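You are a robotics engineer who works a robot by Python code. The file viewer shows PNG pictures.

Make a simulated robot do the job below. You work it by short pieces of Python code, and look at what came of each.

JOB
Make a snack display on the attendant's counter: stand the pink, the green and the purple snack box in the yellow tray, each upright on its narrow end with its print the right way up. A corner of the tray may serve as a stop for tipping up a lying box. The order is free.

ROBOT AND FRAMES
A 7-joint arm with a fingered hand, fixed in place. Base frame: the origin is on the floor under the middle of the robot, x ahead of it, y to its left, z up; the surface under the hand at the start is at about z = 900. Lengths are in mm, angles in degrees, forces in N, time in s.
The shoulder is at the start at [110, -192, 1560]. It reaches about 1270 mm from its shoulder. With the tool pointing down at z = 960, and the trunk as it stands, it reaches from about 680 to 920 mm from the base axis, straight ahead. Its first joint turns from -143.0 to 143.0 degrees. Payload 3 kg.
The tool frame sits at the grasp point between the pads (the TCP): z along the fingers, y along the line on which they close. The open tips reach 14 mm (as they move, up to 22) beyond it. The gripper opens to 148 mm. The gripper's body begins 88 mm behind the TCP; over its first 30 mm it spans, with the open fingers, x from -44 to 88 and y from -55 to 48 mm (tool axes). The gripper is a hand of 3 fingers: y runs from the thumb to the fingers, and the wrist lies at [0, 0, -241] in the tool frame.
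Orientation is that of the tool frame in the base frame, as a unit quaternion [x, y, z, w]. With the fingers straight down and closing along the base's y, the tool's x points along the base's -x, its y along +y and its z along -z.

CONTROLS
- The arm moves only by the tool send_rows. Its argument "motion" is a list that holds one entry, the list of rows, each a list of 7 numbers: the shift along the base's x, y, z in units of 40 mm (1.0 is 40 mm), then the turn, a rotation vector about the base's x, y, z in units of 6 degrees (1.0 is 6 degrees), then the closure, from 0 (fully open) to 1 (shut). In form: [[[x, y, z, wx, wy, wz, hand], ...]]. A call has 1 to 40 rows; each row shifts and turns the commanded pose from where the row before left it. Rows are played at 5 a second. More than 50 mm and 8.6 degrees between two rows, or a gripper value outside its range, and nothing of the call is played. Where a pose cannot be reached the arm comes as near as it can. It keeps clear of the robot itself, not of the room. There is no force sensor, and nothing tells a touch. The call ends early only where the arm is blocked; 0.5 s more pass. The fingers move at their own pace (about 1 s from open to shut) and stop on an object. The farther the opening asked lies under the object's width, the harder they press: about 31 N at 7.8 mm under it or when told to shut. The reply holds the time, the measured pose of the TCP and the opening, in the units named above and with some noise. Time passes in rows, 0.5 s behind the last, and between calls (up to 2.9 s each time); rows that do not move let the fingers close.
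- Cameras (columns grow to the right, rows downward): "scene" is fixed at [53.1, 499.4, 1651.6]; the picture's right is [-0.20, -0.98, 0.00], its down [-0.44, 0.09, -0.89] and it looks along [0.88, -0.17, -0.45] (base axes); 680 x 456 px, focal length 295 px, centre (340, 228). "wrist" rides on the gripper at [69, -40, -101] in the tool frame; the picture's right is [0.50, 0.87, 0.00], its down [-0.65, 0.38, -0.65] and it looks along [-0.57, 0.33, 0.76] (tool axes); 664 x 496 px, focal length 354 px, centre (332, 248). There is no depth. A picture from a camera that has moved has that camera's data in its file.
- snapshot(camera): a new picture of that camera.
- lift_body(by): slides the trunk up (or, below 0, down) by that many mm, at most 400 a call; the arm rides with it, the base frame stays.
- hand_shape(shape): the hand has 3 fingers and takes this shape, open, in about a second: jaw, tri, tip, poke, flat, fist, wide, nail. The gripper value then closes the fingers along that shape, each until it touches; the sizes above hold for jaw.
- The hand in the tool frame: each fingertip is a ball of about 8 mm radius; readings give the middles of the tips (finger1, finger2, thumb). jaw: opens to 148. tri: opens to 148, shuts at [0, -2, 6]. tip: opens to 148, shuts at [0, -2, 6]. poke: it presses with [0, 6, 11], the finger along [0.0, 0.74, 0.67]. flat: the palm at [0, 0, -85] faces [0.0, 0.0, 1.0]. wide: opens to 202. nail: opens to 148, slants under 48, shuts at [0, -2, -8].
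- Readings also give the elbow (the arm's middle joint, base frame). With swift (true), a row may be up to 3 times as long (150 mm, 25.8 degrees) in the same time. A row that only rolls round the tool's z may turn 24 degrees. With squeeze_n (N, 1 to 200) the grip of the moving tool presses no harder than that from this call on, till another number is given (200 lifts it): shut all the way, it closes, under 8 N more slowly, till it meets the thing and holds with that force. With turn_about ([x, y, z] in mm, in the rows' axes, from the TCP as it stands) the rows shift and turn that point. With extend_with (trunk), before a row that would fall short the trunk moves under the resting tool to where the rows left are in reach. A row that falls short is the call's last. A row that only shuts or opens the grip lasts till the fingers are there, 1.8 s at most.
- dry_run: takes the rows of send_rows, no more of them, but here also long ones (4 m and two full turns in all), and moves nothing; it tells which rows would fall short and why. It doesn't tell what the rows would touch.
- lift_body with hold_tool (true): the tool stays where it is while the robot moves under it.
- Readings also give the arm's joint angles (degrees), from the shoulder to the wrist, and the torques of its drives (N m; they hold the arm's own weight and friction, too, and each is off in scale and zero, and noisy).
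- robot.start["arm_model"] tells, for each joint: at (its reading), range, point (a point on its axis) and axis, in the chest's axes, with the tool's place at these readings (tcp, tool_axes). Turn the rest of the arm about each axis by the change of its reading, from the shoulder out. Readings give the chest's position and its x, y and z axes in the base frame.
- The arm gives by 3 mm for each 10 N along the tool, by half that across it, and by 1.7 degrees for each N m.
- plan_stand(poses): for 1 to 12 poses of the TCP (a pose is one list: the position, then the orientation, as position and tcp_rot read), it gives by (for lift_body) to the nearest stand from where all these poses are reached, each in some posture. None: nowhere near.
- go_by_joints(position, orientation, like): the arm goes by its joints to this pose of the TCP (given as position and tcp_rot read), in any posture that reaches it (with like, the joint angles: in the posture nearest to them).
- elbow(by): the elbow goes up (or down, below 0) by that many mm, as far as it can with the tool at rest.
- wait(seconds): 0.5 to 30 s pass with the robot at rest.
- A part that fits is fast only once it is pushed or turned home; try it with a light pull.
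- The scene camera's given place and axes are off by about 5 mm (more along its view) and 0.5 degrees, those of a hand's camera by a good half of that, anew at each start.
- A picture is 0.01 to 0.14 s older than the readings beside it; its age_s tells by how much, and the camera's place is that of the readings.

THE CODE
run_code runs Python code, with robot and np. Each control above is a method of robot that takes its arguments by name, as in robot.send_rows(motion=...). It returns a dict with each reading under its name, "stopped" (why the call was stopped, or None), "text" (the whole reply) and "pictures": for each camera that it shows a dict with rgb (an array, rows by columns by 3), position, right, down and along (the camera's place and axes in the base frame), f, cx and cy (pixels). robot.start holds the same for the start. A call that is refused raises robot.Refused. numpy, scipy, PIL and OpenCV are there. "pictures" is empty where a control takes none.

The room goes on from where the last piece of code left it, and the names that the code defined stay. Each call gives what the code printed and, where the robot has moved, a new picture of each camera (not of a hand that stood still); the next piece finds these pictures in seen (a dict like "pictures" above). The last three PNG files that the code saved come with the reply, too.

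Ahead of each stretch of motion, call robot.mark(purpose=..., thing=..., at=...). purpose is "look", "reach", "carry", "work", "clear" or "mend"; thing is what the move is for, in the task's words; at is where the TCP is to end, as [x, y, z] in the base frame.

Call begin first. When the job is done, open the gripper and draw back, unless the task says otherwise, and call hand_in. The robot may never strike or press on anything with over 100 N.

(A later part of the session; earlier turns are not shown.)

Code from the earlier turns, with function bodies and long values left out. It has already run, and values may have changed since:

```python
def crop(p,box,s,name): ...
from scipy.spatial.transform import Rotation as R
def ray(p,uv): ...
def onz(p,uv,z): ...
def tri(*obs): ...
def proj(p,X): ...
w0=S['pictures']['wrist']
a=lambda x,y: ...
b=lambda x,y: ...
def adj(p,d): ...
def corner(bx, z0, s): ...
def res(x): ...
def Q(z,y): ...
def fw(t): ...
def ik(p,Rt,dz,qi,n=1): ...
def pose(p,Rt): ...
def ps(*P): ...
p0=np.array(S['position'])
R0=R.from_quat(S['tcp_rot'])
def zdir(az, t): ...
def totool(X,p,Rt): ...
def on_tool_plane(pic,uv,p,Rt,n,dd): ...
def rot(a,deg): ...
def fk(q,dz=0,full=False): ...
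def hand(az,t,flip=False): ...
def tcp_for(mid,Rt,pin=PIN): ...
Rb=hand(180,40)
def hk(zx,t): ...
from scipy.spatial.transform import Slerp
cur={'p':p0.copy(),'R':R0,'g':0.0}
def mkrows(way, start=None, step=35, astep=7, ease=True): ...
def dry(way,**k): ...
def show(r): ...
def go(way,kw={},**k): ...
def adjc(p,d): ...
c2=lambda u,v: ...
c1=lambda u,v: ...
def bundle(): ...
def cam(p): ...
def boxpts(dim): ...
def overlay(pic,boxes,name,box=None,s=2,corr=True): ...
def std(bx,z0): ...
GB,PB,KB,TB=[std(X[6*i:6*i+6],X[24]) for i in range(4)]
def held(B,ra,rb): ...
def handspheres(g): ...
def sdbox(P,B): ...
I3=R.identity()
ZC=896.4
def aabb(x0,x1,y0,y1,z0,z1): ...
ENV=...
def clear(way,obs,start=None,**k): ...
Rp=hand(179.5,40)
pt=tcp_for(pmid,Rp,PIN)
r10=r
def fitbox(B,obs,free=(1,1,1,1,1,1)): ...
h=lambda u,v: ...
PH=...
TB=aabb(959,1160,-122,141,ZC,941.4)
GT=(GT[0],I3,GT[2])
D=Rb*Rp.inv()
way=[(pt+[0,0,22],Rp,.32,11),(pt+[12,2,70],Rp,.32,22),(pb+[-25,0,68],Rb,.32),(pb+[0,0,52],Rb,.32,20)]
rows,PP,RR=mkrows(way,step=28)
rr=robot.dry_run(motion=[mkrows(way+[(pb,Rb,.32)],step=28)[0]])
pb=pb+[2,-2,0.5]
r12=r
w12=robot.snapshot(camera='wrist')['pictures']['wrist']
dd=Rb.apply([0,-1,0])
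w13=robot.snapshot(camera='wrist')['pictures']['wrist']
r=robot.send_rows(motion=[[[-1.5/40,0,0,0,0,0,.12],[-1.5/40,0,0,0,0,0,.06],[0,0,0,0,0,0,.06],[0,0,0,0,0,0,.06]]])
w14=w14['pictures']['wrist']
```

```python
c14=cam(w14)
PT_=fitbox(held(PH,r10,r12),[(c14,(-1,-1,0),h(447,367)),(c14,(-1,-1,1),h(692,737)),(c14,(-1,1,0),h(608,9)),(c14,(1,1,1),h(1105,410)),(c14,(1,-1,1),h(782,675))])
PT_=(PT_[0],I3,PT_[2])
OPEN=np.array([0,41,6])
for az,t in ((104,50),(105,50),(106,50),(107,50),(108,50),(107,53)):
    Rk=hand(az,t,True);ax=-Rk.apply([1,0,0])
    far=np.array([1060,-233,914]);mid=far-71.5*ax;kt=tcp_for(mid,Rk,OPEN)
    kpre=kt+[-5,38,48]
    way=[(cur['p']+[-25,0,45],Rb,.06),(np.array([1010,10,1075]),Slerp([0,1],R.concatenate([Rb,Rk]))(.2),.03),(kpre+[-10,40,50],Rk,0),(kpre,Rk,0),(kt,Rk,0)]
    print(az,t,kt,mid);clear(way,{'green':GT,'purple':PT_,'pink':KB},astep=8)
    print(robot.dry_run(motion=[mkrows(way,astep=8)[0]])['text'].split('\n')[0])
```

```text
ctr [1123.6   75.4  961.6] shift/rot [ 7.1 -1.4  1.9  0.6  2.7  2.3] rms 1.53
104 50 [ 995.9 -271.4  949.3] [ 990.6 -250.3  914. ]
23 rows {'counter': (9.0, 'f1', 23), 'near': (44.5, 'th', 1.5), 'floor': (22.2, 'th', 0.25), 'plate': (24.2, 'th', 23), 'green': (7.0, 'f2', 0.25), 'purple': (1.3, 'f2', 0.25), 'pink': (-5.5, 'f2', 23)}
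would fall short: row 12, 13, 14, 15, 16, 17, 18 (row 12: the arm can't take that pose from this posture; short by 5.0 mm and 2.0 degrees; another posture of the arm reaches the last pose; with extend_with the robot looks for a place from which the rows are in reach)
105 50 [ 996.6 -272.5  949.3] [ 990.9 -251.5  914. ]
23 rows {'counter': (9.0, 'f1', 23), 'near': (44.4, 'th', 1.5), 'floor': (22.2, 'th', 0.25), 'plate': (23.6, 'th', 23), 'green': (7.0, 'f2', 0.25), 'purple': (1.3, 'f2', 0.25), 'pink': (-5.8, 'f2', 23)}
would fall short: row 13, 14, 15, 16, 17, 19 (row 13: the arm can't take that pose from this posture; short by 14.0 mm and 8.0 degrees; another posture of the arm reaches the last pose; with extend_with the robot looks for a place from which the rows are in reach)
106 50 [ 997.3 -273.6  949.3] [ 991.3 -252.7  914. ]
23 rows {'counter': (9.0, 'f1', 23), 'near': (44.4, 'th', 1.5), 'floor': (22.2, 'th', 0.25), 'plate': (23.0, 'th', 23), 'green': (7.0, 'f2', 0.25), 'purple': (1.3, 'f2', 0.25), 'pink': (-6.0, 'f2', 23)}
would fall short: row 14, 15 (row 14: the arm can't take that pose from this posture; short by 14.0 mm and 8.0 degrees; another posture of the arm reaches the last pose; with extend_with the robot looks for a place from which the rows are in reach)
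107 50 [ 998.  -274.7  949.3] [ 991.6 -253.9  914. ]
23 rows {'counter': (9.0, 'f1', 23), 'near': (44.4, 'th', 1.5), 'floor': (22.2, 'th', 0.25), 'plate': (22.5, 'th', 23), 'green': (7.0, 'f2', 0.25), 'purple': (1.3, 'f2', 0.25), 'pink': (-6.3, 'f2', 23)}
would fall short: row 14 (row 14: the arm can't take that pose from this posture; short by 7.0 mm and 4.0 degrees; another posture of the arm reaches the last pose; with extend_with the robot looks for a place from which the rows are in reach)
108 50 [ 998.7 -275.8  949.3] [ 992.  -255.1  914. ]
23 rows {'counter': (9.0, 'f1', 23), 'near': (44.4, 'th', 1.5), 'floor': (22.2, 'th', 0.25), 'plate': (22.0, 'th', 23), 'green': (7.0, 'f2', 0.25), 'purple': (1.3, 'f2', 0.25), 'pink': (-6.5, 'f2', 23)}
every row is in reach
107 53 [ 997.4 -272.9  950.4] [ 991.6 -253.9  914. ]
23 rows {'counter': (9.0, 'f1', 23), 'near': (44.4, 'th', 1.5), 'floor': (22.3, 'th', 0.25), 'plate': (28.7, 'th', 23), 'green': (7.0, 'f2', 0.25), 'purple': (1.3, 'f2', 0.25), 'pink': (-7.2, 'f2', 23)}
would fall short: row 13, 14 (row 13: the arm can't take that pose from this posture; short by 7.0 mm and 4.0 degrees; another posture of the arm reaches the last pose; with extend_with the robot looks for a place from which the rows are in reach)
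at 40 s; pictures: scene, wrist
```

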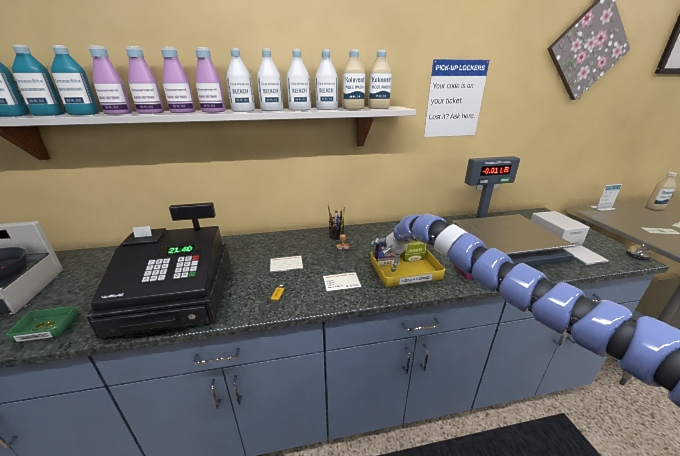

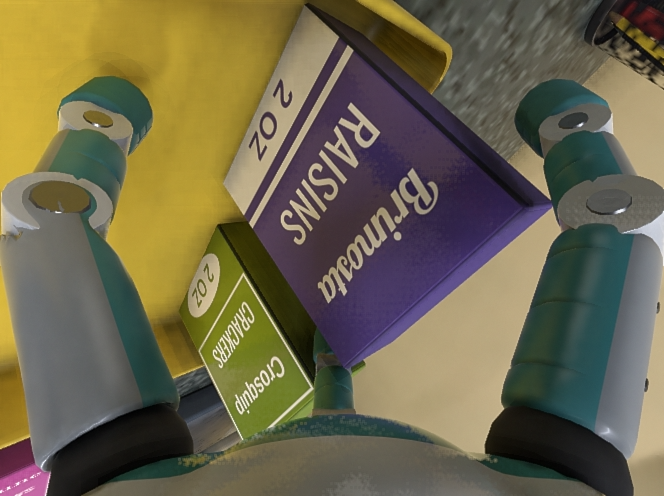

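```python
KN={0:[(74,197),(90,113)],.04:[(60,196),(94,117)],.06:[(58,196),(98,119)],.18:[(51,197),(127,132)],.33:[(56,197),(157,146)]}
KJ={}
for g,uvs in KN.items():
    KJ[g]=[on_tool_plane(cam(w0),uv,p0,R0,[1,0,0],10) for uv in uvs];print(g,KJ[g])
gs=sorted(KJ)
def handspheres(g):
    out=[];rt=82.2-77*g;ez=np.array([0,0,1.])
    j2,j3=[[np.interp(g,gs,[KJ[k][i][c] for k in gs]) for c in(1,2)] for i in(0,1)]
    for nm,an in(('f1',30),('f2',150),('th',-90)):
        e=np.array([np.cos(np.radians(an)),np.sin(np.radians(an)),0])
        J=[e*40-82*ez,-e*j2[0]+j2[1]*ez,-e*j3[0]+j3[1]*ez,e*rt+6*ez];rad=[12,10.5,9.3,8.3]
        for i in range(3):
            for s in np.linspace(0,1,5): out.append((nm,J[i]+(J[i+1]-J[i])*s,rad[i]+(rad[i+1]-rad[i])*s))
        out.append(('palm',e*30-105*ez,26))
    out+=[('palm',np.array([0,0,-120.]),38),('cam',np.array([74,-43,-108.]),24),('wrist',np.array([0,0,-160.]),35),('wrist',np.array([0,0,-205.]),52),('wrist',np.array([0,0,-241.]),52)]
    return out
def clr_at(p,Rt,g,B):
    HS=handspheres(g);d=sdbox(p+Rt.apply(np.array([q_[1] for q_ in HS])),B)-np.array([q_[2] for q_ in HS])
    return {n:round(float(min(d[i] for i in range(len(HS)) if HS[i][0]==n)),1) for n in('f1','f2','th')}
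for g in(0,.04,.06):
  for yf in(-222,-227):
    Rk=hand(105,50,True);ax=-Rk.apply([1,0,0]);rt=82.2-77*g
    far=np.array([1059,yf,915]);mid=far-.866*rt*ax;kt=tcp_for(mid,Rk,[0,rt/2,6]);print(g,yf,kt,clr_at(kt,Rk,g,KB))
```

```text
0 [array([ 10. , -67.8, -42.8]), array([ 10. , -79.3, -12.6])]
0.04 [array([ 10. , -69.7, -43.9]), array([ 10. , -77.9, -13.5])]
0.06 [array([ 10. , -70. , -44.1]), array([ 10. , -77. , -13.6])]
0.18 [array([ 10. , -70.7, -45. ]), array([ 10. , -70.1, -13.4])]
0.33 [array([ 10. , -70.1, -44.5]), array([ 10. , -62.4, -13.5])]
0 -222 [ 995.9 -261.5  950.3] {'f1': 10.9, 'f2': 0.4, 'th': 66.0}
0 -227 [ 995.9 -266.5  950.3] {'f1': 10.8, 'f2': -1.7, 'th': 66.0}
0.04 -222 [ 998.2 -259.9  949.2] {'f1': 7.5, 'f2': 3.0, 'th': 62.5}
0.04 -227 [ 998.2 -264.9  949.2] {'f1': 7.4, 'f2': 0.7, 'th': 62.5}
0.06 -222 [ 999.4 -259.   948.6] {'f1': 5.0, 'f2': 3.9, 'th': 60.7}
0.06 -227 [ 999.4 -264.   948.6] {'f1': 4.9, 'f2': 1.5, 'th': 60.7}
at 40 s; pictures: none, as the robot has not moved
```

```python
Rk=hand(105,50,True);ax=-Rk.apply([1,0,0]);g=.04;rt=82.2-77*g
far=np.array([1060.5,-223,915]);mid=far-.866*rt*ax;kt=tcp_for(mid,Rk,[0,rt/2,6])
Rk1=hand(110,50,True);kpre=kt+[-6,30,50]
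way1=[(cur['p']+[-25,0,45],Rb,.06)]
SL=Slerp([0,1],R.concatenate([Rb,Rk1]))
way2=[(np.array([1015,20,1070]),SL(.15),.05),(np.array([985,-150,1055]),SL(.75),.04),(kpre,Rk1,.04)]
way=way1+way2+[(kt,Rk,.04,15)]
clear(way,{'green':GT,'purple':PT_,'pink':KB},astep=8)
print(robot.dry_run(motion=[mkrows(way,astep=8)[0]])['text'])
rows,PP,RR=mkrows(way,astep=8);q=np.array(r['joint angles'])
for p,Rt in zip(PP,RR):
    e,q=ik(p,Rt,-180,q,1);print(p,round(e,1),q)
```

```text
23 rows {'counter': (10.3, 'f1', 23), 'near': (42.4, 'th', 0.25), 'floor': (22.5, 'th', 0.25), 'plate': (33.0, 'th', 23), 'green': (6.9, 'f2', 0.25), 'purple': (5.9, 'f2', 0.25), 'pink': (3.7, 'f2', 23)}
would fall short: row 23 (row 23: the arm can't take that pose from this posture; short by 3.0 mm and 0.0 degrees; the last pose is in reach with the trunk moved by -50.0 mm; with extend_with the robot looks for a place from which the rows are in reach)
fingertips at the last pose, as now bent (base frame): [[930.0, -259.0, 916.0], [1059.0, -224.0, 915.0], [1014.0, -313.0, 1004.0]]
[1090.4   76.8  981.5] 0.0 [ -6.3  29.2  -9.1   3.2 -17.8 -21.4  26.6]
[1082.3   76.8  998.6] 0.0 [ -4.3  28.4 -10.7   5.3 -18.7 -23.4  25.6]
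[1064.9   76.8 1027. ] 0.0 [ -2.2  27.2 -12.8   8.2 -20.6 -26.3  23.6]
[1042.    61.1 1050.4] 0.0 [  1.6  27.4 -15.4   9.5 -20.8 -29.4  15.3]
[1020.5   31.9 1067.5] 0.0 [  7.   27.5 -18.5  10.4 -21.6 -32.    7. ]
[1011.9    9.9 1070. ] 0.0 [ 10.   28.4 -19.5   9.7 -20.3 -33.    0.4]
[1006.4   -8.8 1069.7] 0.0 [ 12.1  29.7 -20.    8.2 -18.4 -33.3  -5.5]
[1001.6  -26.5 1069.1] 0.0 [ 13.3  31.1 -20.1   6.6 -16.4 -33.4 -11.3]
[ 997.4  -43.3 1068.2] 0.0 [ 13.6  32.5 -19.8   4.7 -14.8 -33.2 -17.3]
[ 993.8  -59.7 1066.9] 0.0 [ 12.6  33.7 -18.9   2.9 -14.2 -32.9 -23.9]
[ 990.8  -75.7 1065.4] 0.0 [ 10.6  34.8 -17.6   1.2 -14.7 -32.5 -30.7]
[ 988.5  -91.7 1063.6] 0.0 [  7.9  35.5 -16.   -0.3 -16.5 -32.1 -37.8]
[ 986.7 -107.9 1061.5] 0.0 [  5.   36.  -14.2  -1.5 -19.3 -31.7 -44.9]
[ 985.6 -124.7 1059. ] 0.0 [  2.6  36.1 -12.8  -2.3 -23.  -31.5 -51.9]
[ 985.1 -142.1 1056.3] 0.0 [  1.3  36.1 -12.   -2.9 -26.6 -31.3 -58.5]
[ 985.3 -161.2 1051.7] 0.0 [  0.9  36.2 -11.8  -3.6 -30.  -30.9 -64.5]
[ 987.1 -183.  1040.1] 0.0 [  1.6  36.  -12.1  -4.4 -33.4 -30.1 -69.8]
[ 989.8 -204.8 1024.1] 0.0 [  2.4  35.8 -12.5  -5.3 -37.1 -29.1 -74.4]
[ 992.5 -223.2 1007.5] 0.0 [  3.4  35.4 -13.1  -6.  -41.  -28.2 -78.5]
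[ 994.4 -235.4  993.6] 0.0 [  3.5  34.8 -12.9  -6.1 -44.  -27.8 -80.8]
[ 996.1 -245.5  980.7] 0.0 [  2.8  33.7 -11.8  -5.  -45.7 -28.3 -81.7]
[ 997.7 -253.8  968. ] 0.0 [  1.3  32.4 -10.3  -3.5 -47.5 -28.9 -83.4]
[ 999.1 -259.4  955.4] 0.0 [ -3.5  30.7  -6.6  -1.4 -49.5 -29.5 -86.6]
[ 999.7 -260.9  949.2] 1.1 [ -9.8  30.   -2.1  -0.5 -50.  -29.3 -88.9]
at 40 s; pictures: scene, wrist
```

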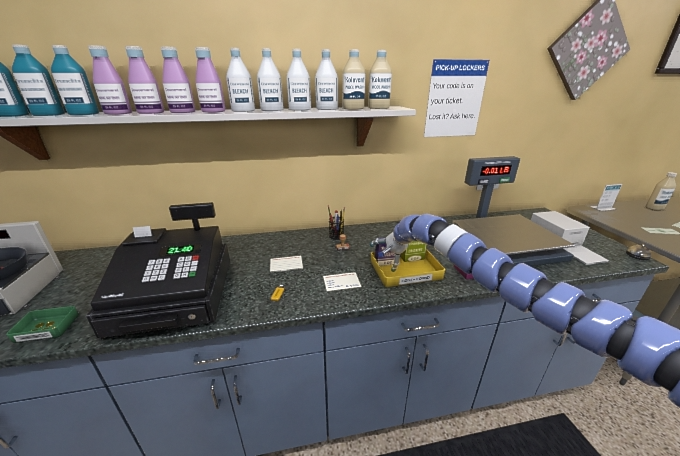

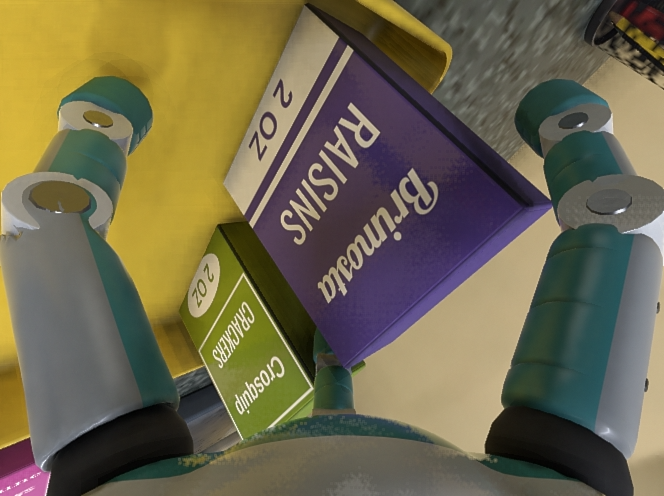

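```python
Rk1=hand(114,50,True);kpre=kt+[-8,28,42]
SL=Slerp([0,1],R.concatenate([Rb,Rk1]))
way2=[(np.array([1015,20,1070]),SL(.15),.05),(np.array([985,-150,1060]),SL(.75),.04),(kpre+[0,0,50],Rk1,.04)]
clear(way1+way2,{'green':GT,'purple':PT_,'pink':KB},astep=8);print(clr_at(kpre,Rk1,.04,KB))
rr=robot.dry_run(motion=[mkrows(way1+way2,astep=8)[0]]);print(rr['text'])
if 'every row' in rr['text']:
    robot.mark(purpose='clear',thing='purple snack box',at=[float(v) for v in way1[0][0]])
    r=go(way1,step=24)
    w15=robot.snapshot(camera='wrist')['pictures']['wrist'];overlay(w15,[PT_,TB,GT],'b.png')
    robot.mark(purpose='reach',thing='pink snack box',at=[float(v) for v in kt])
    r=go(way2,astep=8)
    w16=robot.snapshot(camera='wrist')['pictures']['wrist']
    if r['stopped'] is None:
        r=robot.lift_body(by=-50);show(r);cur['p']=kpre.copy()
        w17=robot.snapshot(camera='wrist')['pictures']['wrist'];overlay(w17,[KB,TB],'a.png')
```

```text
20 rows {'counter': (26.5, 'th', 0.25), 'near': (42.4, 'th', 0.25), 'floor': (22.4, 'th', 0.25), 'green': (6.9, 'f2', 0.25), 'purple': (5.8, 'f2', 0.25)}
{'f1': 22.8, 'f2': 25.6, 'th': 104.5}
every row is in reach
fingertips at the last pose, as now bent (base frame): [[922.0, -241.0, 1008.0], [1045.0, -187.0, 1007.0], [1014.0, -282.0, 1096.0]]
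{'stopped': None, 'time': 41.8, 'position': [1063.5, 76.8, 1026.7], 'tcp_rot': [0.664, 0.665, 0.242, 0.242], 'finger_gap': 139.7, 'fingertips': [[66.8, 39.5, 5.8], [-67.2, 39.1, 5.9], [0.7, -76.9, 6.1]], 'joint angles': [-3.7, 26.7, -12.0, 9.0, -20.6, -26.7, 22.6], 'joint torques': [0.12, 21.7, -0.55, 6.67, -0.94, 0.61, 0.28], 'chest position': [3.0, -0.9, 1298.4]}
err [-1.9  0.   0.2] [-0.  -0.   0.1]
{'stopped': None, 'time': 46.7, 'position': [991.1, -232.3, 1041.7], 'tcp_rot': [-0.186, 0.887, -0.413, 0.087], 'finger_gap': 142.2, 'fingertips': [[67.5, 39.9, 5.5], [-68.3, 39.1, 6.2], [0.3, -78.3, 6.7]], 'joint angles': [20.6, 30.9, -24.3, 1.2, -48.3, -32.5, -92.1], 'joint torques': [0.18, 17.51, 1.45, 6.76, -2.37, -0.05, 0.27], 'chest position': [2.7, -2.3, 1323.2]}
err [-0.6  0.6  0.5] [ 0.1 -0.  -0.3]
{'stopped': None, 'time': 47.9, 'position': [991.0, -233.2, 993.7], 'tcp_rot': [-0.186, 0.887, -0.413, 0.087], 'finger_gap': 142.2, 'fingertips': [[67.5, 39.9, 5.5], [-68.3, 39.1, 6.2], [0.3, -78.3, 6.7]], 'joint angles': [20.5, 31.0, -24.2, 1.1, -48.2, -32.4, -92.1], 'joint torques': [0.06, 17.23, 1.29, 6.29, -2.38, -0.23, 0.22], 'chest position': [3.0, -1.5, 1272.4]}
at 48 s; pictures: scene, wrist, b.png, a.png
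```

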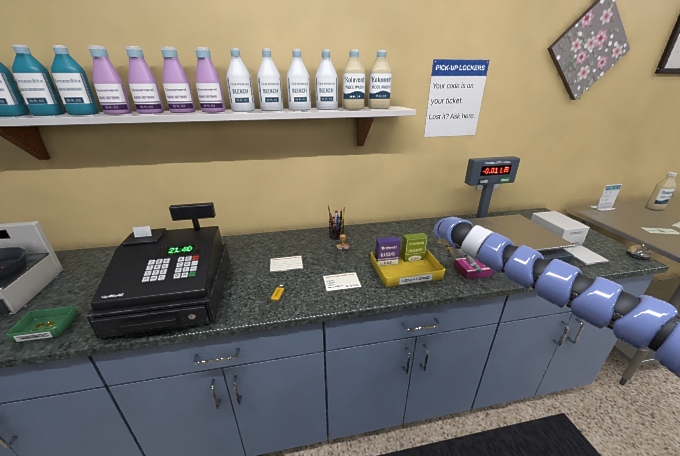

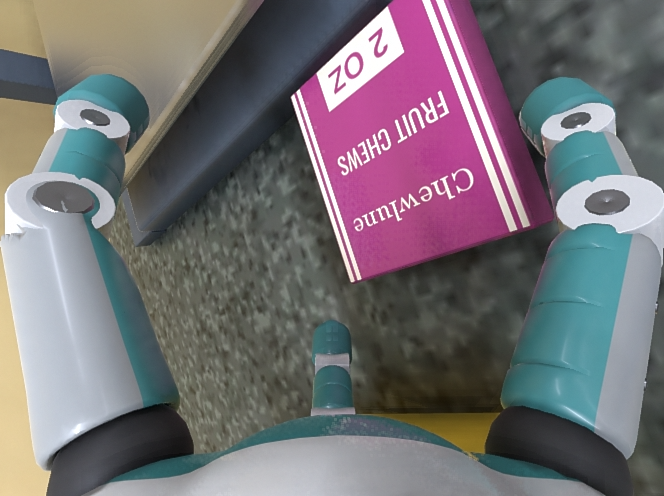

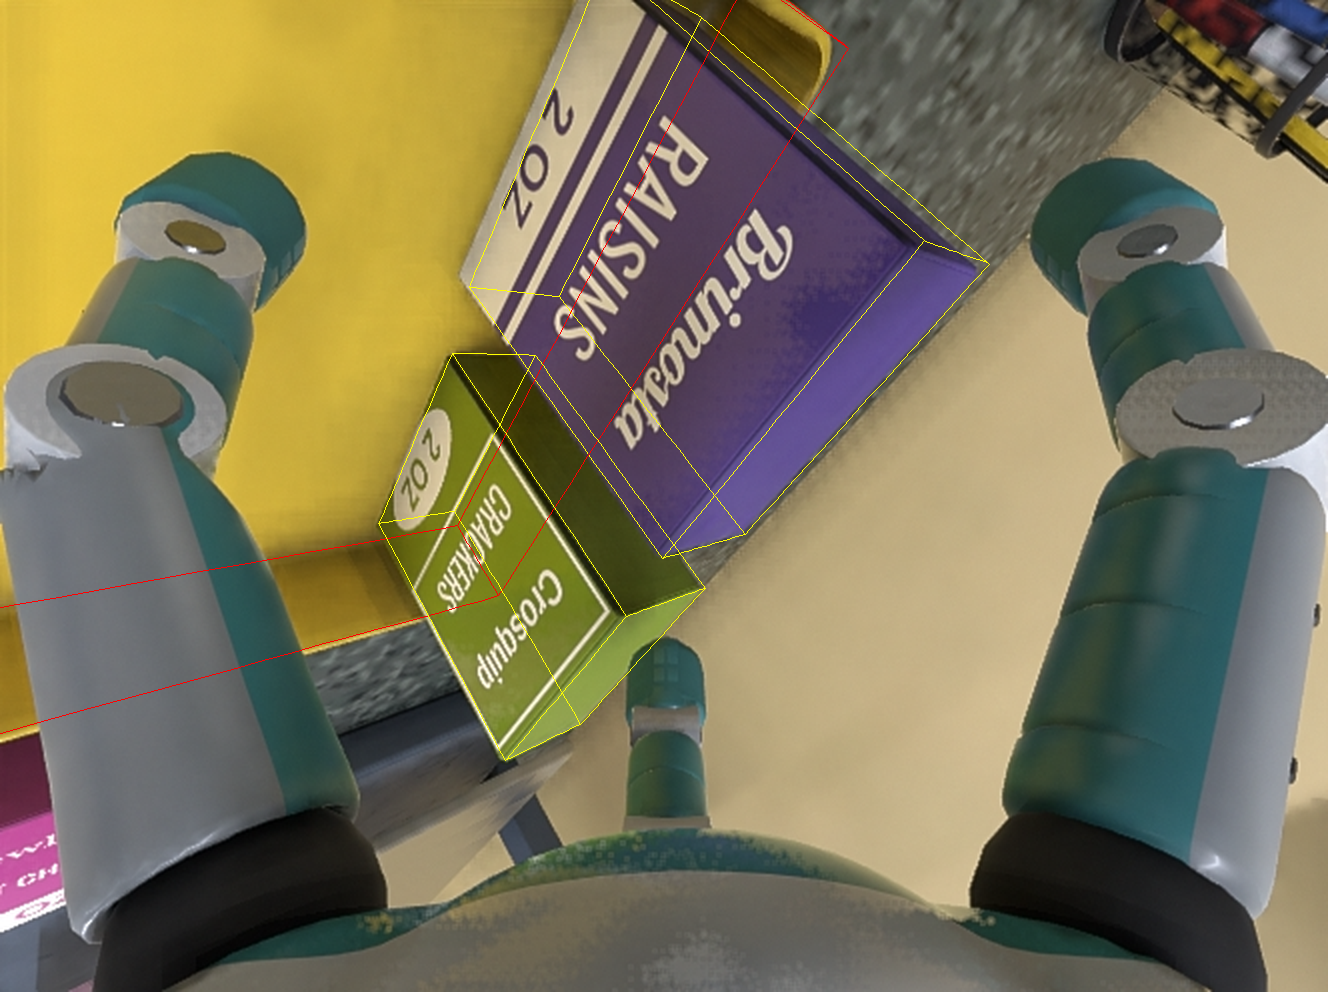

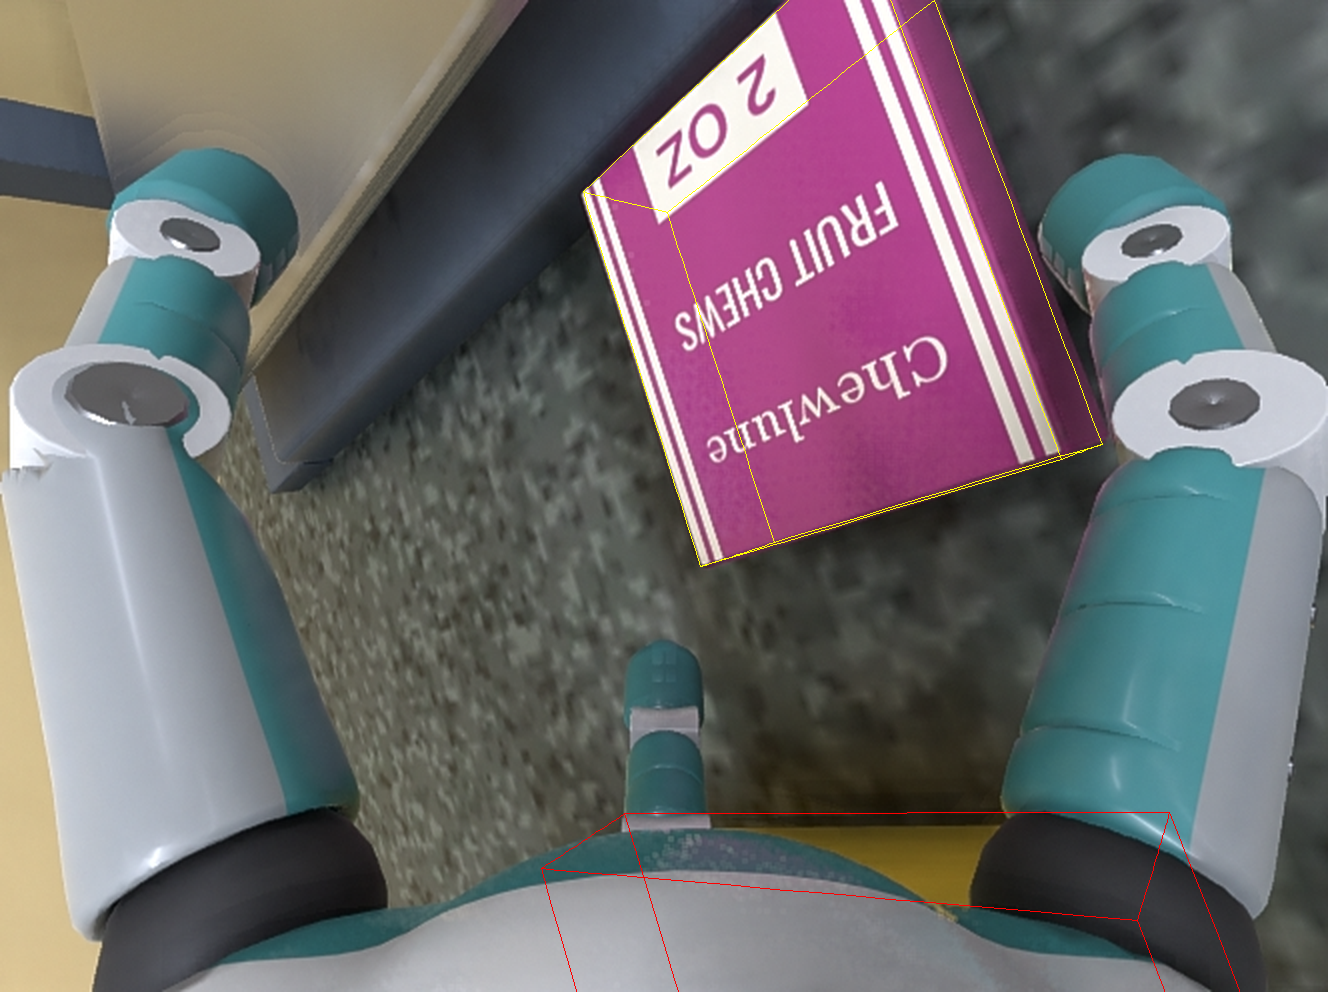

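```python
for az in (105.5,106.5,107.5):
    Rk=hand(az,50,True);ax=-Rk.apply([1,0,0]);g=.04;rt=82.2-77*g
    far=np.array([1060.5,-222.5,915]);mid=far-.866*rt*ax;kt=tcp_for(mid,Rk,[0,rt/2,6])
    way=[(kt+[-1,10,22],hand(az+1.5,50,True),.04,14),(kt,Rk,.04,9)]
    print(az,kt,clr_at(kt,Rk,g,KB));clear(way,{'pink':KB},astep=4)
    rr=robot.dry_run(motion=[mkrows(way,astep=4)[0]]);print(rr['text'])
    if 'every row' in rr['text']:
        robot.mark(purpose='reach',thing='pink snack box',at=[float(v) for v in kt])
        r=go(way,astep=4);r18=r
        w18=robot.snapshot(camera='wrist')['pictures']['wrist'];overlay(w18,[KB],'a.png');break
```

```text
105.5 [1000.  -260.9  949.2] {'f1': 5.7, 'f2': 3.8, 'th': 62.5}
6 rows {'counter': (10.3, 'f1', 6), 'plate': (33.1, 'th', 6), 'pink': (3.8, 'f2', 6)}
every row is in reach
fingertips at the last pose, as now bent (base frame): [[929.0, -259.0, 916.0], [1060.0, -224.0, 916.0], [1015.0, -314.0, 1006.0]]
{'stopped': None, 'time': 49.6, 'position': [1000.6, -262.2, 949.7], 'tcp_rot': [-0.122, 0.9, -0.415, 0.055], 'finger_gap': 142.2, 'fingertips': [[67.5, 39.9, 5.5], [-68.3, 39.1, 6.2], [0.3, -78.3, 6.7]], 'joint angles': [-1.9, 30.8, -7.7, -0.6, -49.1, -30.5, -88.7], 'joint torques': [2.25, 21.81, -5.51, 7.94, -2.22, -0.71, 0.19], 'chest position': [3.2, -1.2, 1272.5]}
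err [ 0.6 -1.3  0.5] [ 0.5  0.3 -0.1]
at 50 s; pictures: scene, wrist, a.png
```

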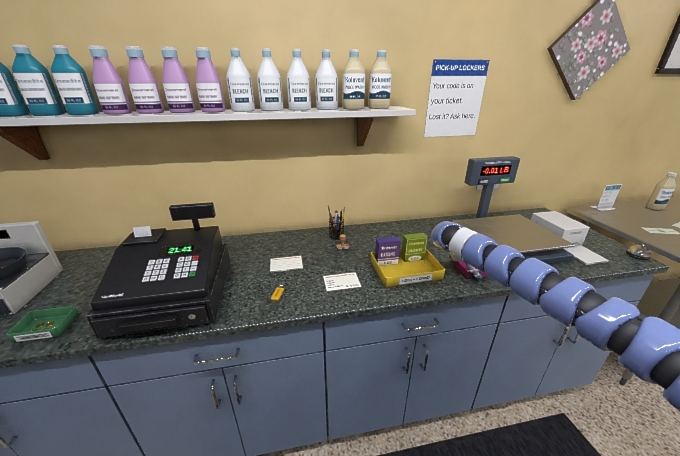

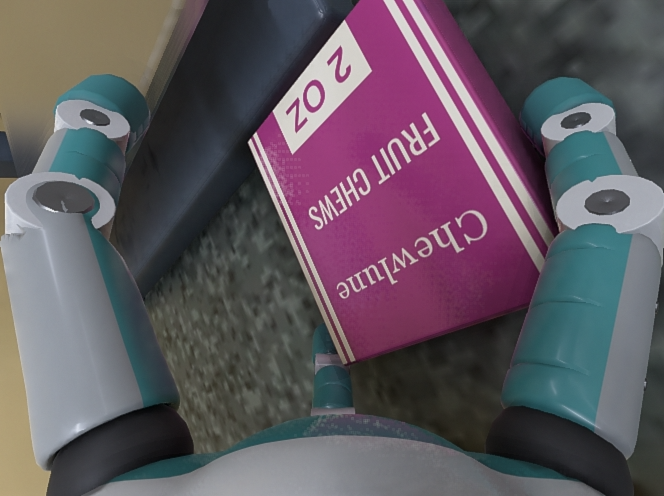

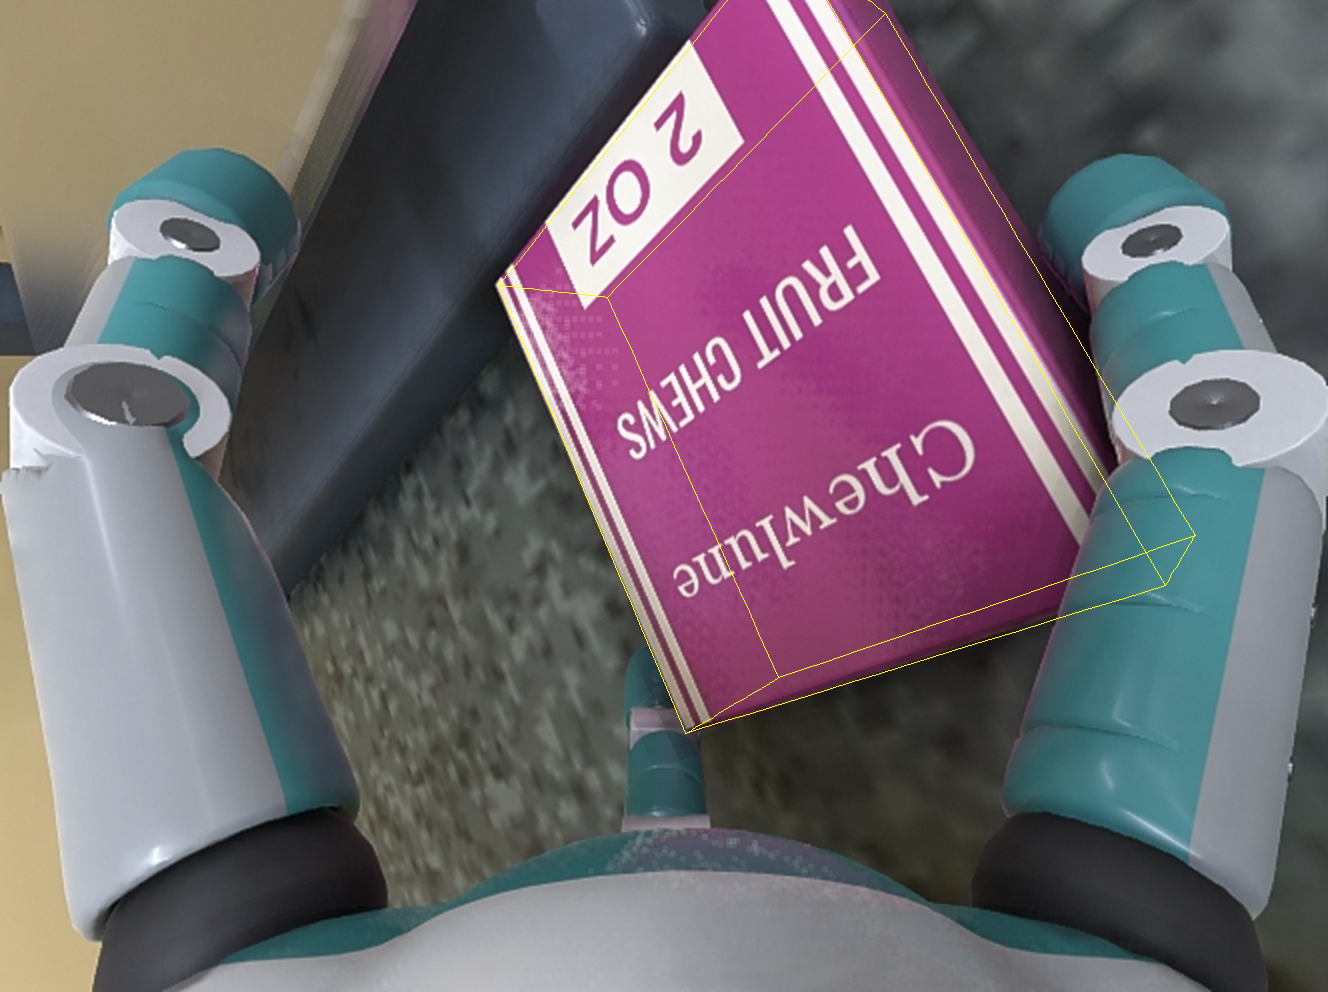

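```python
def by_far(far,az,g,t=50):
    Rk=hand(az,t,True);rt=82.2-77*g;return (np.array(far,float)-Rk.apply([-.866*rt,rt/2,6]),Rk,g)
way=[by_far([1050,-226,914],104.5,.10)+(6,),by_far([1033,-213,913.5],102,.12)+(6,)]
print([w_[0] for w_ in way]);print(clr_at(*way[0][:3],KB))
rr=robot.dry_run(motion=[mkrows(way)[0]]);print(rr['text'])
if 'every row' in rr['text']:
    robot.mark(purpose='work',thing='pink snack box',at=[float(v) for v in way[-1][0]])
    r=go(way);r19=r
    w19=robot.snapshot(camera='wrist')['pictures']['wrist'];overlay(w19,[KB],'a.png')
```

```text
[array([ 992.4, -260.9,  946.4]), array([ 975.1, -244.6,  945.3])]
{'f1': 9.1, 'f2': -4.2, 'th': 56.2}
every row is in reach
fingertips at the last pose, as now bent (base frame): [[904.0, -239.0, 912.0], [1037.0, -211.0, 913.0], [987.0, -299.0, 1002.0]]
{'stopped': None, 'time': 51.4, 'position': [975.1, -244.8, 946.3], 'tcp_rot': [-0.096, 0.902, -0.419, 0.044], 'finger_gap': 131.4, 'fingertips': [[64.4, 37.0, 6.1], [-63.9, 36.7, 6.2], [-0.1, -72.8, 6.0]], 'joint angles': [3.7, 28.9, -12.8, 1.9, -51.6, -33.4, -87.2], 'joint torques': [-0.31, 20.78, 0.35, 6.69, -2.18, -0.25, 0.21], 'chest position': [3.6, -0.9, 1281.8]}
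err [-0.  -0.2  1. ] [0.2 0.1 0.1]
at 51 s; pictures: scene, wrist, a.png
```

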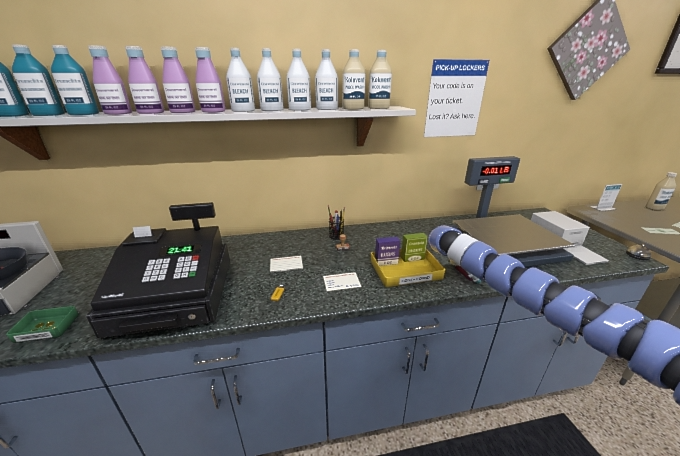

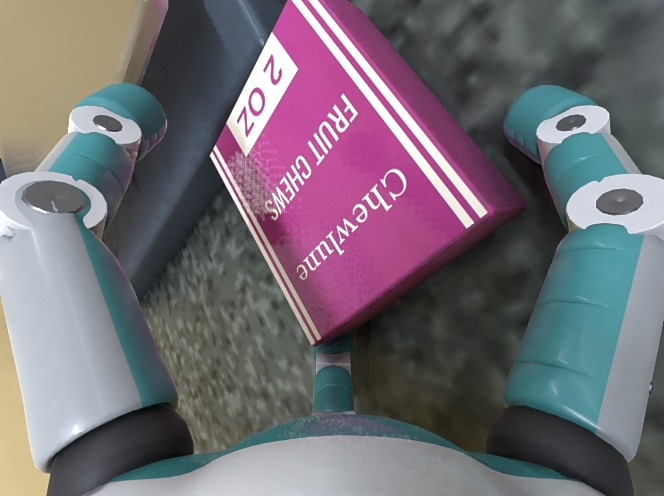

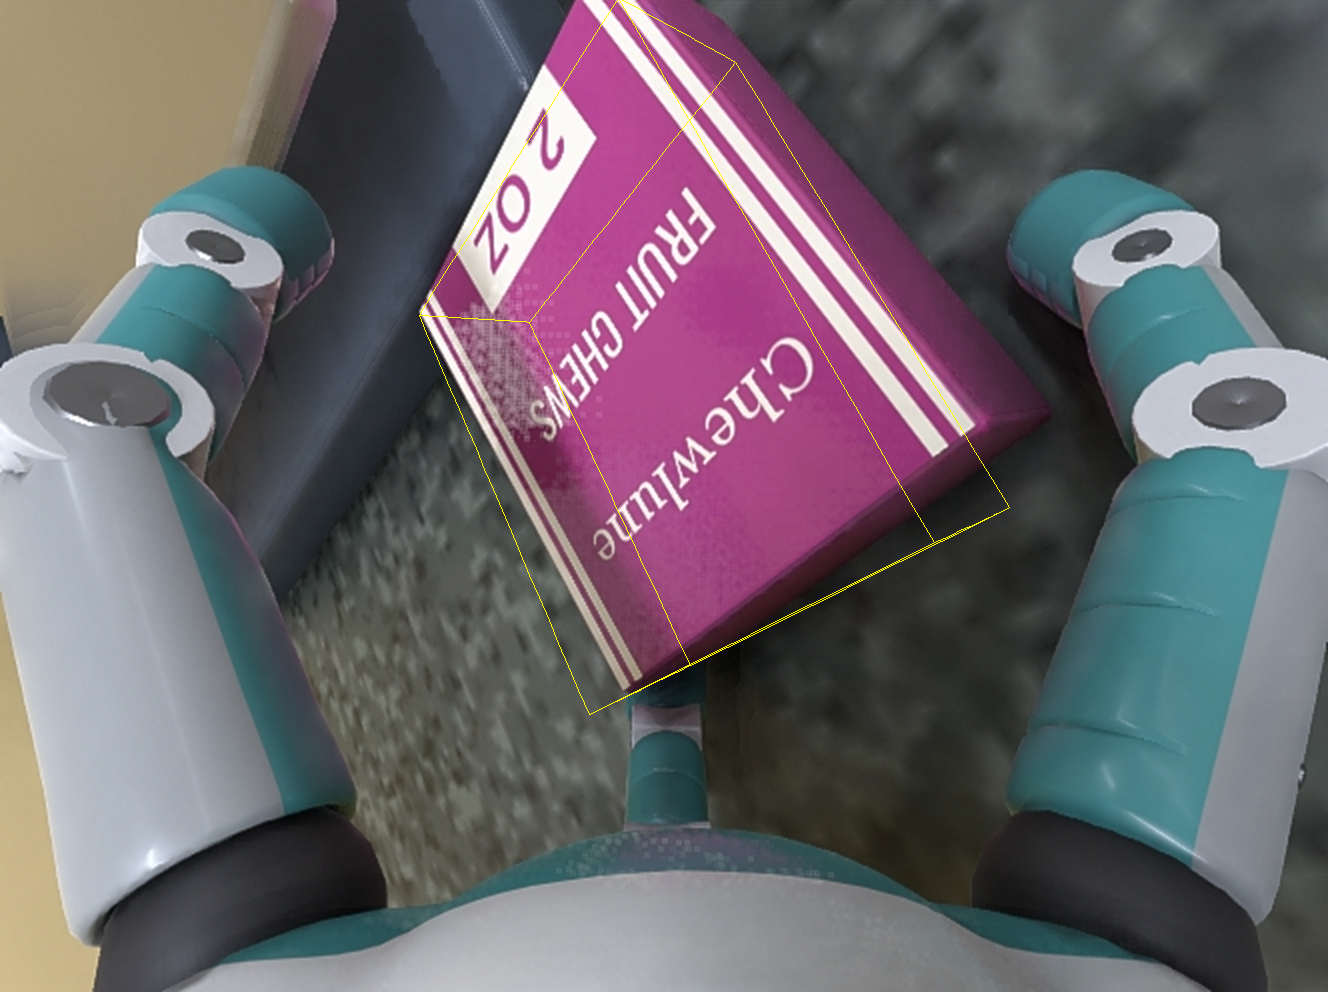

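```python
c19=cam(w19)
ob=[(c19,(1,-1,1),h(417,312)),(c19,(1,1,1),h(626,693)),(c19,(-1,1,1),h(982,422)),(c19,(-1,1,0),h(1053,411)),(c19,(-1,-1,0),h(722,19))]
fitbox(KB,ob)
KB2=fitbox(KB,ob,free=(1,1,0,0,0,1));print(KB2[1].as_euler('xyz',degrees=True))
R19=R.from_quat(r19['tcp_rot'])
for tip in r19['fingertips']: print(KB2[1].inv().apply(np.array(r19['position'])+R19.apply(tip)-KB2[0]))
overlay(w19,[KB2],'a.png')
```

```text
ctr [ 981.8 -275.7  916.6] shift/rot [-9.4 -5.7  0.8  0.1 -0.1  6.8] rms 0.76
ctr [ 982.1 -275.9  915.8] shift/rot [-9.1 -5.9  0.   0.   0.   6.7] rms 0.89
[0.  0.  5.5]
[-70.1  43.3  -1.6]
[57.3 57.8 -1.6]
[  2.1 -19.5  82.3]
at 51 s; pictures: a.png
```

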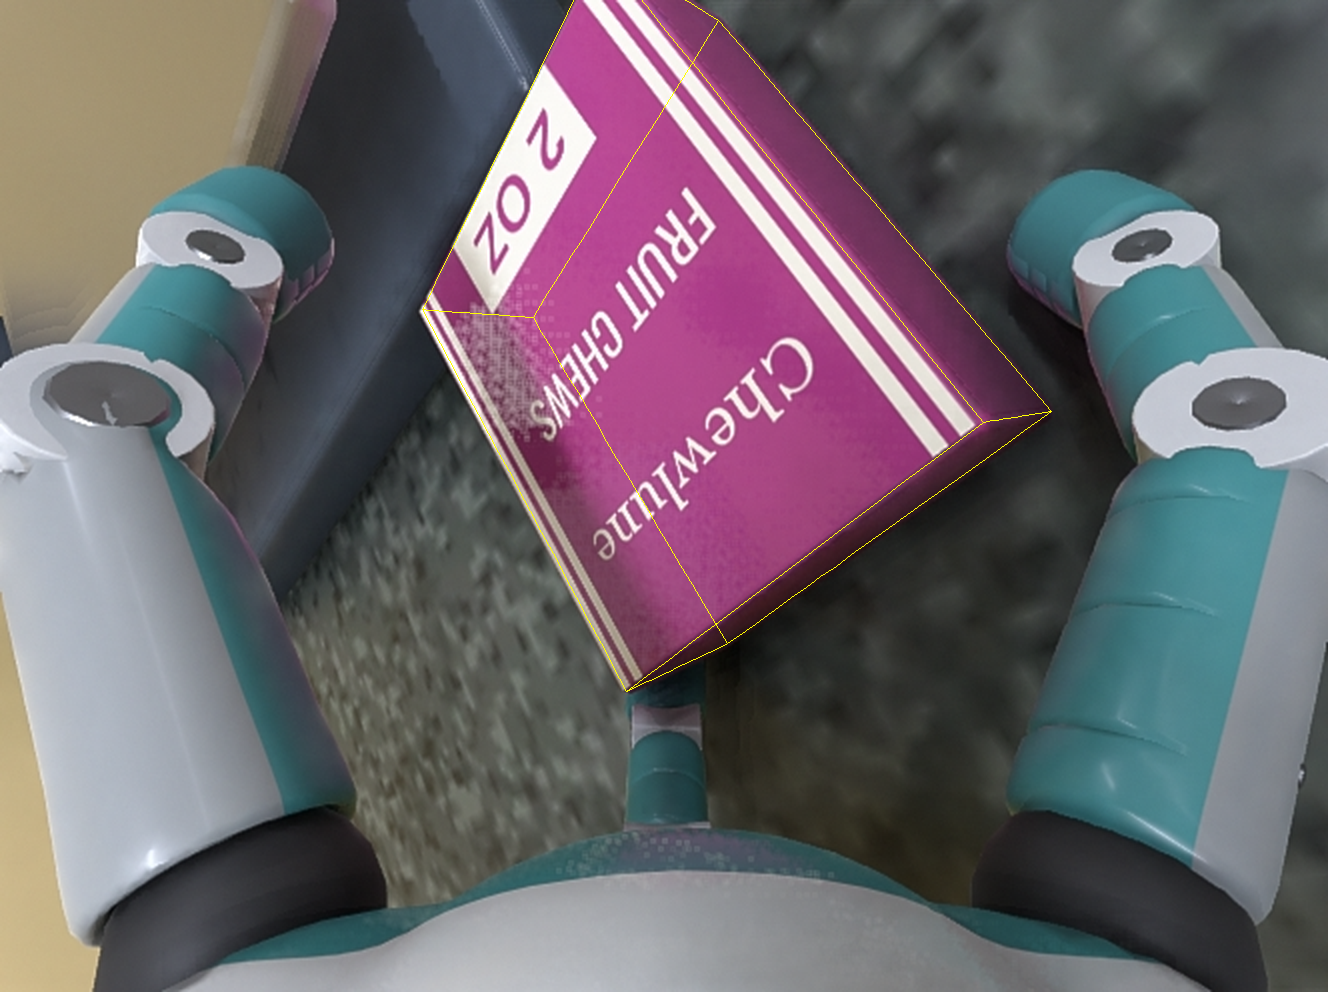

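```python
g=.12;rt=82.2-77*g
for az in (98,99,100,101):
    Rk=hand(az,50,True);mid=KB2[0]+KB2[1].apply([-2,41,0]);mid[2]=913.5
    kt=tcp_for(mid,Rk,[0,rt/2,6]);way=[(cur['p']+[3,0,0],cur['R'],g,4),(kt,Rk,g,5)]
    print(az,kt,clr_at(kt,Rk,g,KB2))
    rr=robot.dry_run(motion=[mkrows(way)[0]]);print(rr['text'])
    if 'every row' in rr['text']:
        robot.mark(purpose='reach',thing='pink snack box',at=[float(v) for v in kt])
        r=go(way);r20=r
        w20=robot.snapshot(camera='wrist')['pictures']['wrist'];overlay(w20,[KB2],'a.png')
        for tip in r['fingertips']: print(KB2[1].inv().apply(np.array(r['position'])+R.from_quat(r['tcp_rot']).apply(tip)-KB2[0]))
        break
```

```text
98 [ 978.7 -254.   945.3] {'f1': 7.3, 'f2': 2.6, 'th': 53.9}
would fall short: row 3, 4 (row 3: the arm can't take that pose from this posture; short by 4.0 mm and 1.0 degrees; no clear posture reaches the last pose from here; it does with the tool turned by [11.0, -5.0, 8.0] degrees about the base axes; with extend_with the robot looks for a place from which the rows are in reach)
fingertips at the last pose, as now bent (base frame): [[913.0, -244.0, 914.0], [1040.0, -227.0, 914.0], [986.0, -306.0, 999.0]]
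99 [ 979.1 -253.9  945.3] {'f1': 7.5, 'f2': 2.4, 'th': 53.9}
every row is in reach
fingertips at the last pose, as now bent (base frame): [[913.0, -246.0, 914.0], [1039.0, -226.0, 914.0], [987.0, -305.0, 999.0]]
{'stopped': None, 'time': 52.9, 'position': [977.3, -249.5, 945.0], 'tcp_rot': [-0.08, 0.904, -0.42, 0.036], 'finger_gap': 131.4, 'fingertips': [[64.4, 37.0, 6.1], [-63.0, 37.0, 6.5], [-0.1, -72.8, 6.0]], 'joint angles': [-10.9, 31.3, -2.3, -2.0, -49.3, -30.5, -83.1], 'joint torques': [0.25, 31.21, 1.32, -9.72, -2.22, 1.88, 0.6], 'chest position': [2.9, -1.0, 1282.4]}
err [-1.8  4.4 -0.3] [0.1 0.1 1.1]
[-68.   40.8  -2.8]
[59.  50.6 -3.4]
[  2.1 -24.6  81. ]
at 53 s; pictures: scene, wrist, a.png
```

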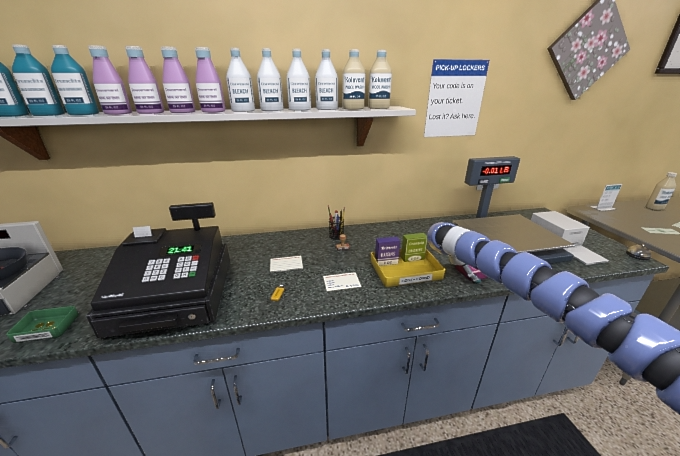

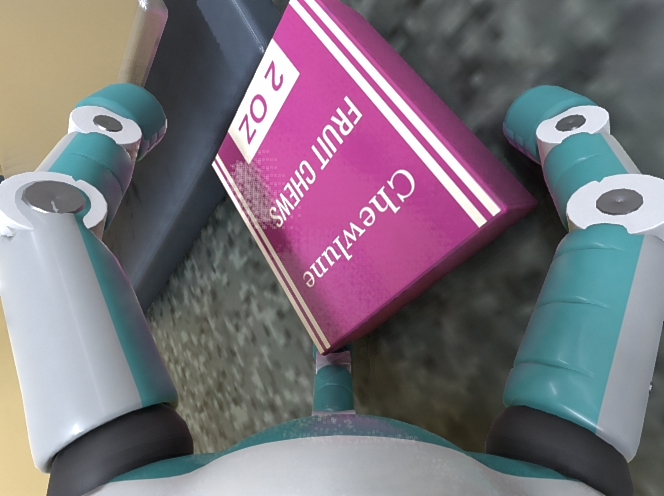

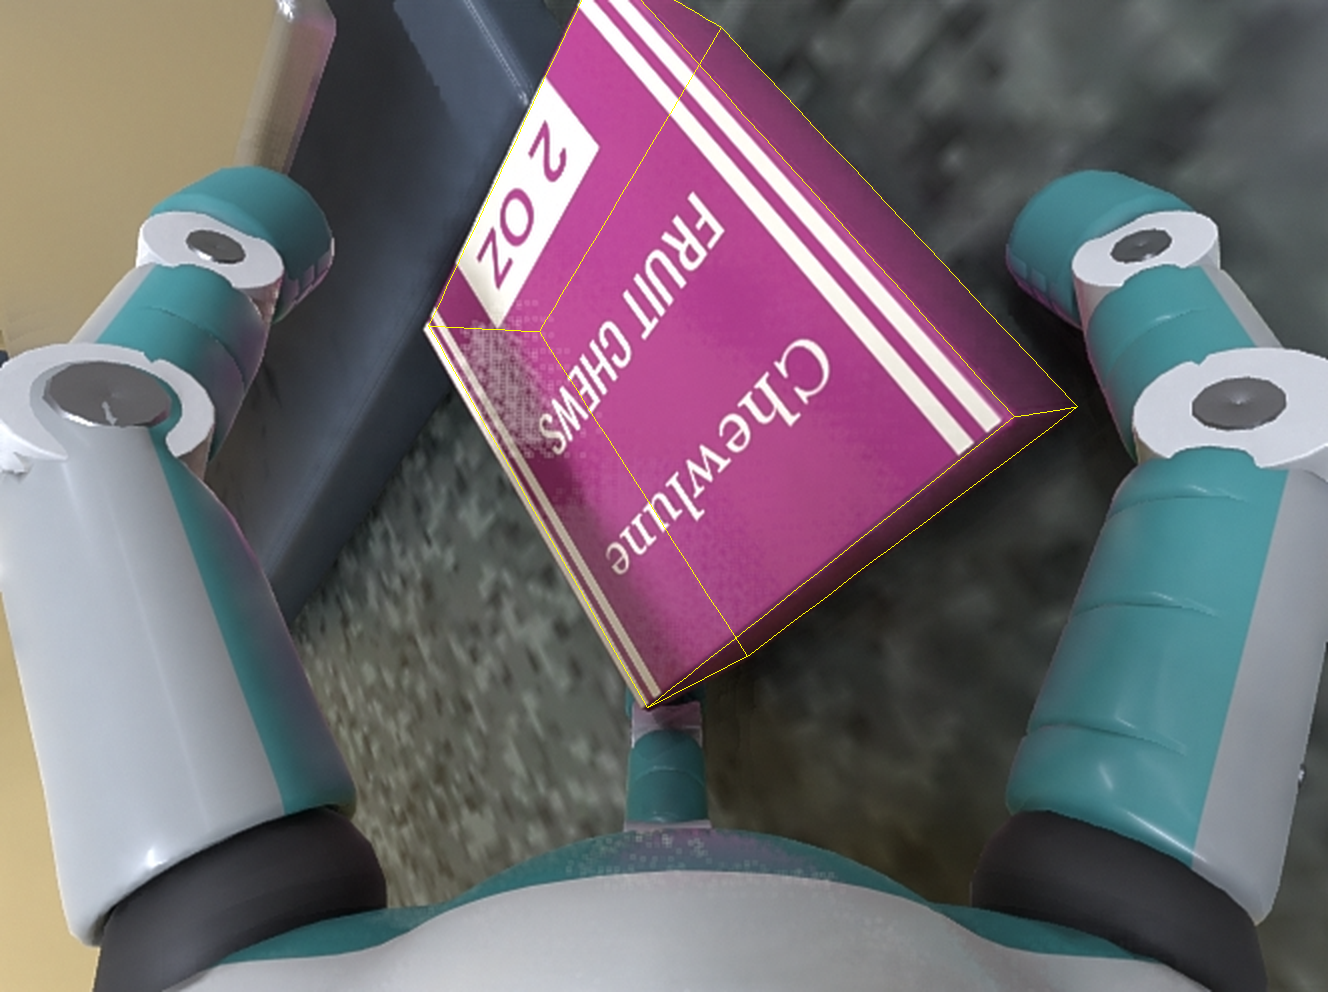

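```python
Rk=hand(101.5,50,True);mid=KB2[0]+KB2[1].apply([-3,40,0]);mid[2]=914
kt=tcp_for(mid,Rk,[0,rt/2,6]);way=[(kt,Rk,g,3)];print(kt,clr_at(kt,Rk,g,KB2))
robot.mark(purpose='reach',thing='pink snack box',at=[float(v) for v in kt])
r=go(way)
T=[KB2[1].inv().apply(np.array(r['position'])+R.from_quat(r['tcp_rot']).apply(tip)-KB2[0]) for tip in r['fingertips']];print(T)
if T[1][1]<49 and abs(T[1][2])<6:
    r=robot.send_rows(motion=[[[0,0,0,0,0,0,g_] for g_ in (0.2,0.33)]],squeeze_n=20);cur['g']=0.33;show(r);r21=r
    w21=robot.snapshot(camera='wrist')['pictures']['wrist'];overlay(w21,[KB2],'a.png')
```

```text
[ 979.  -254.9  945.8] {'f1': 8.6, 'f2': 0.8, 'th': 54.4}
{'stopped': None, 'time': 54.5, 'position': [976.1, -251.6, 945.9], 'tcp_rot': [-0.097, 0.903, -0.417, 0.042], 'finger_gap': 131.4, 'fingertips': [[64.4, 37.0, 6.1], [-63.0, 37.0, 6.5], [-0.1, -72.8, 6.0]], 'joint angles': [-9.8, 26.9, -3.3, 5.1, -51.7, -33.4, -96.1], 'joint torques': [0.02, 22.46, 0.42, 6.35, -2.21, -0.06, 0.2], 'chest position': [3.3, -0.5, 1284.0]}
err [-2.9  3.3  0.1] [0.4 0.4 0.6]
[array([-70. ,  36.6,  -1.7]), array([56.6, 51. , -2.6]), array([  2.7, -26.6,  81.6])]
at 54 s; pictures: scene, wrist
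```

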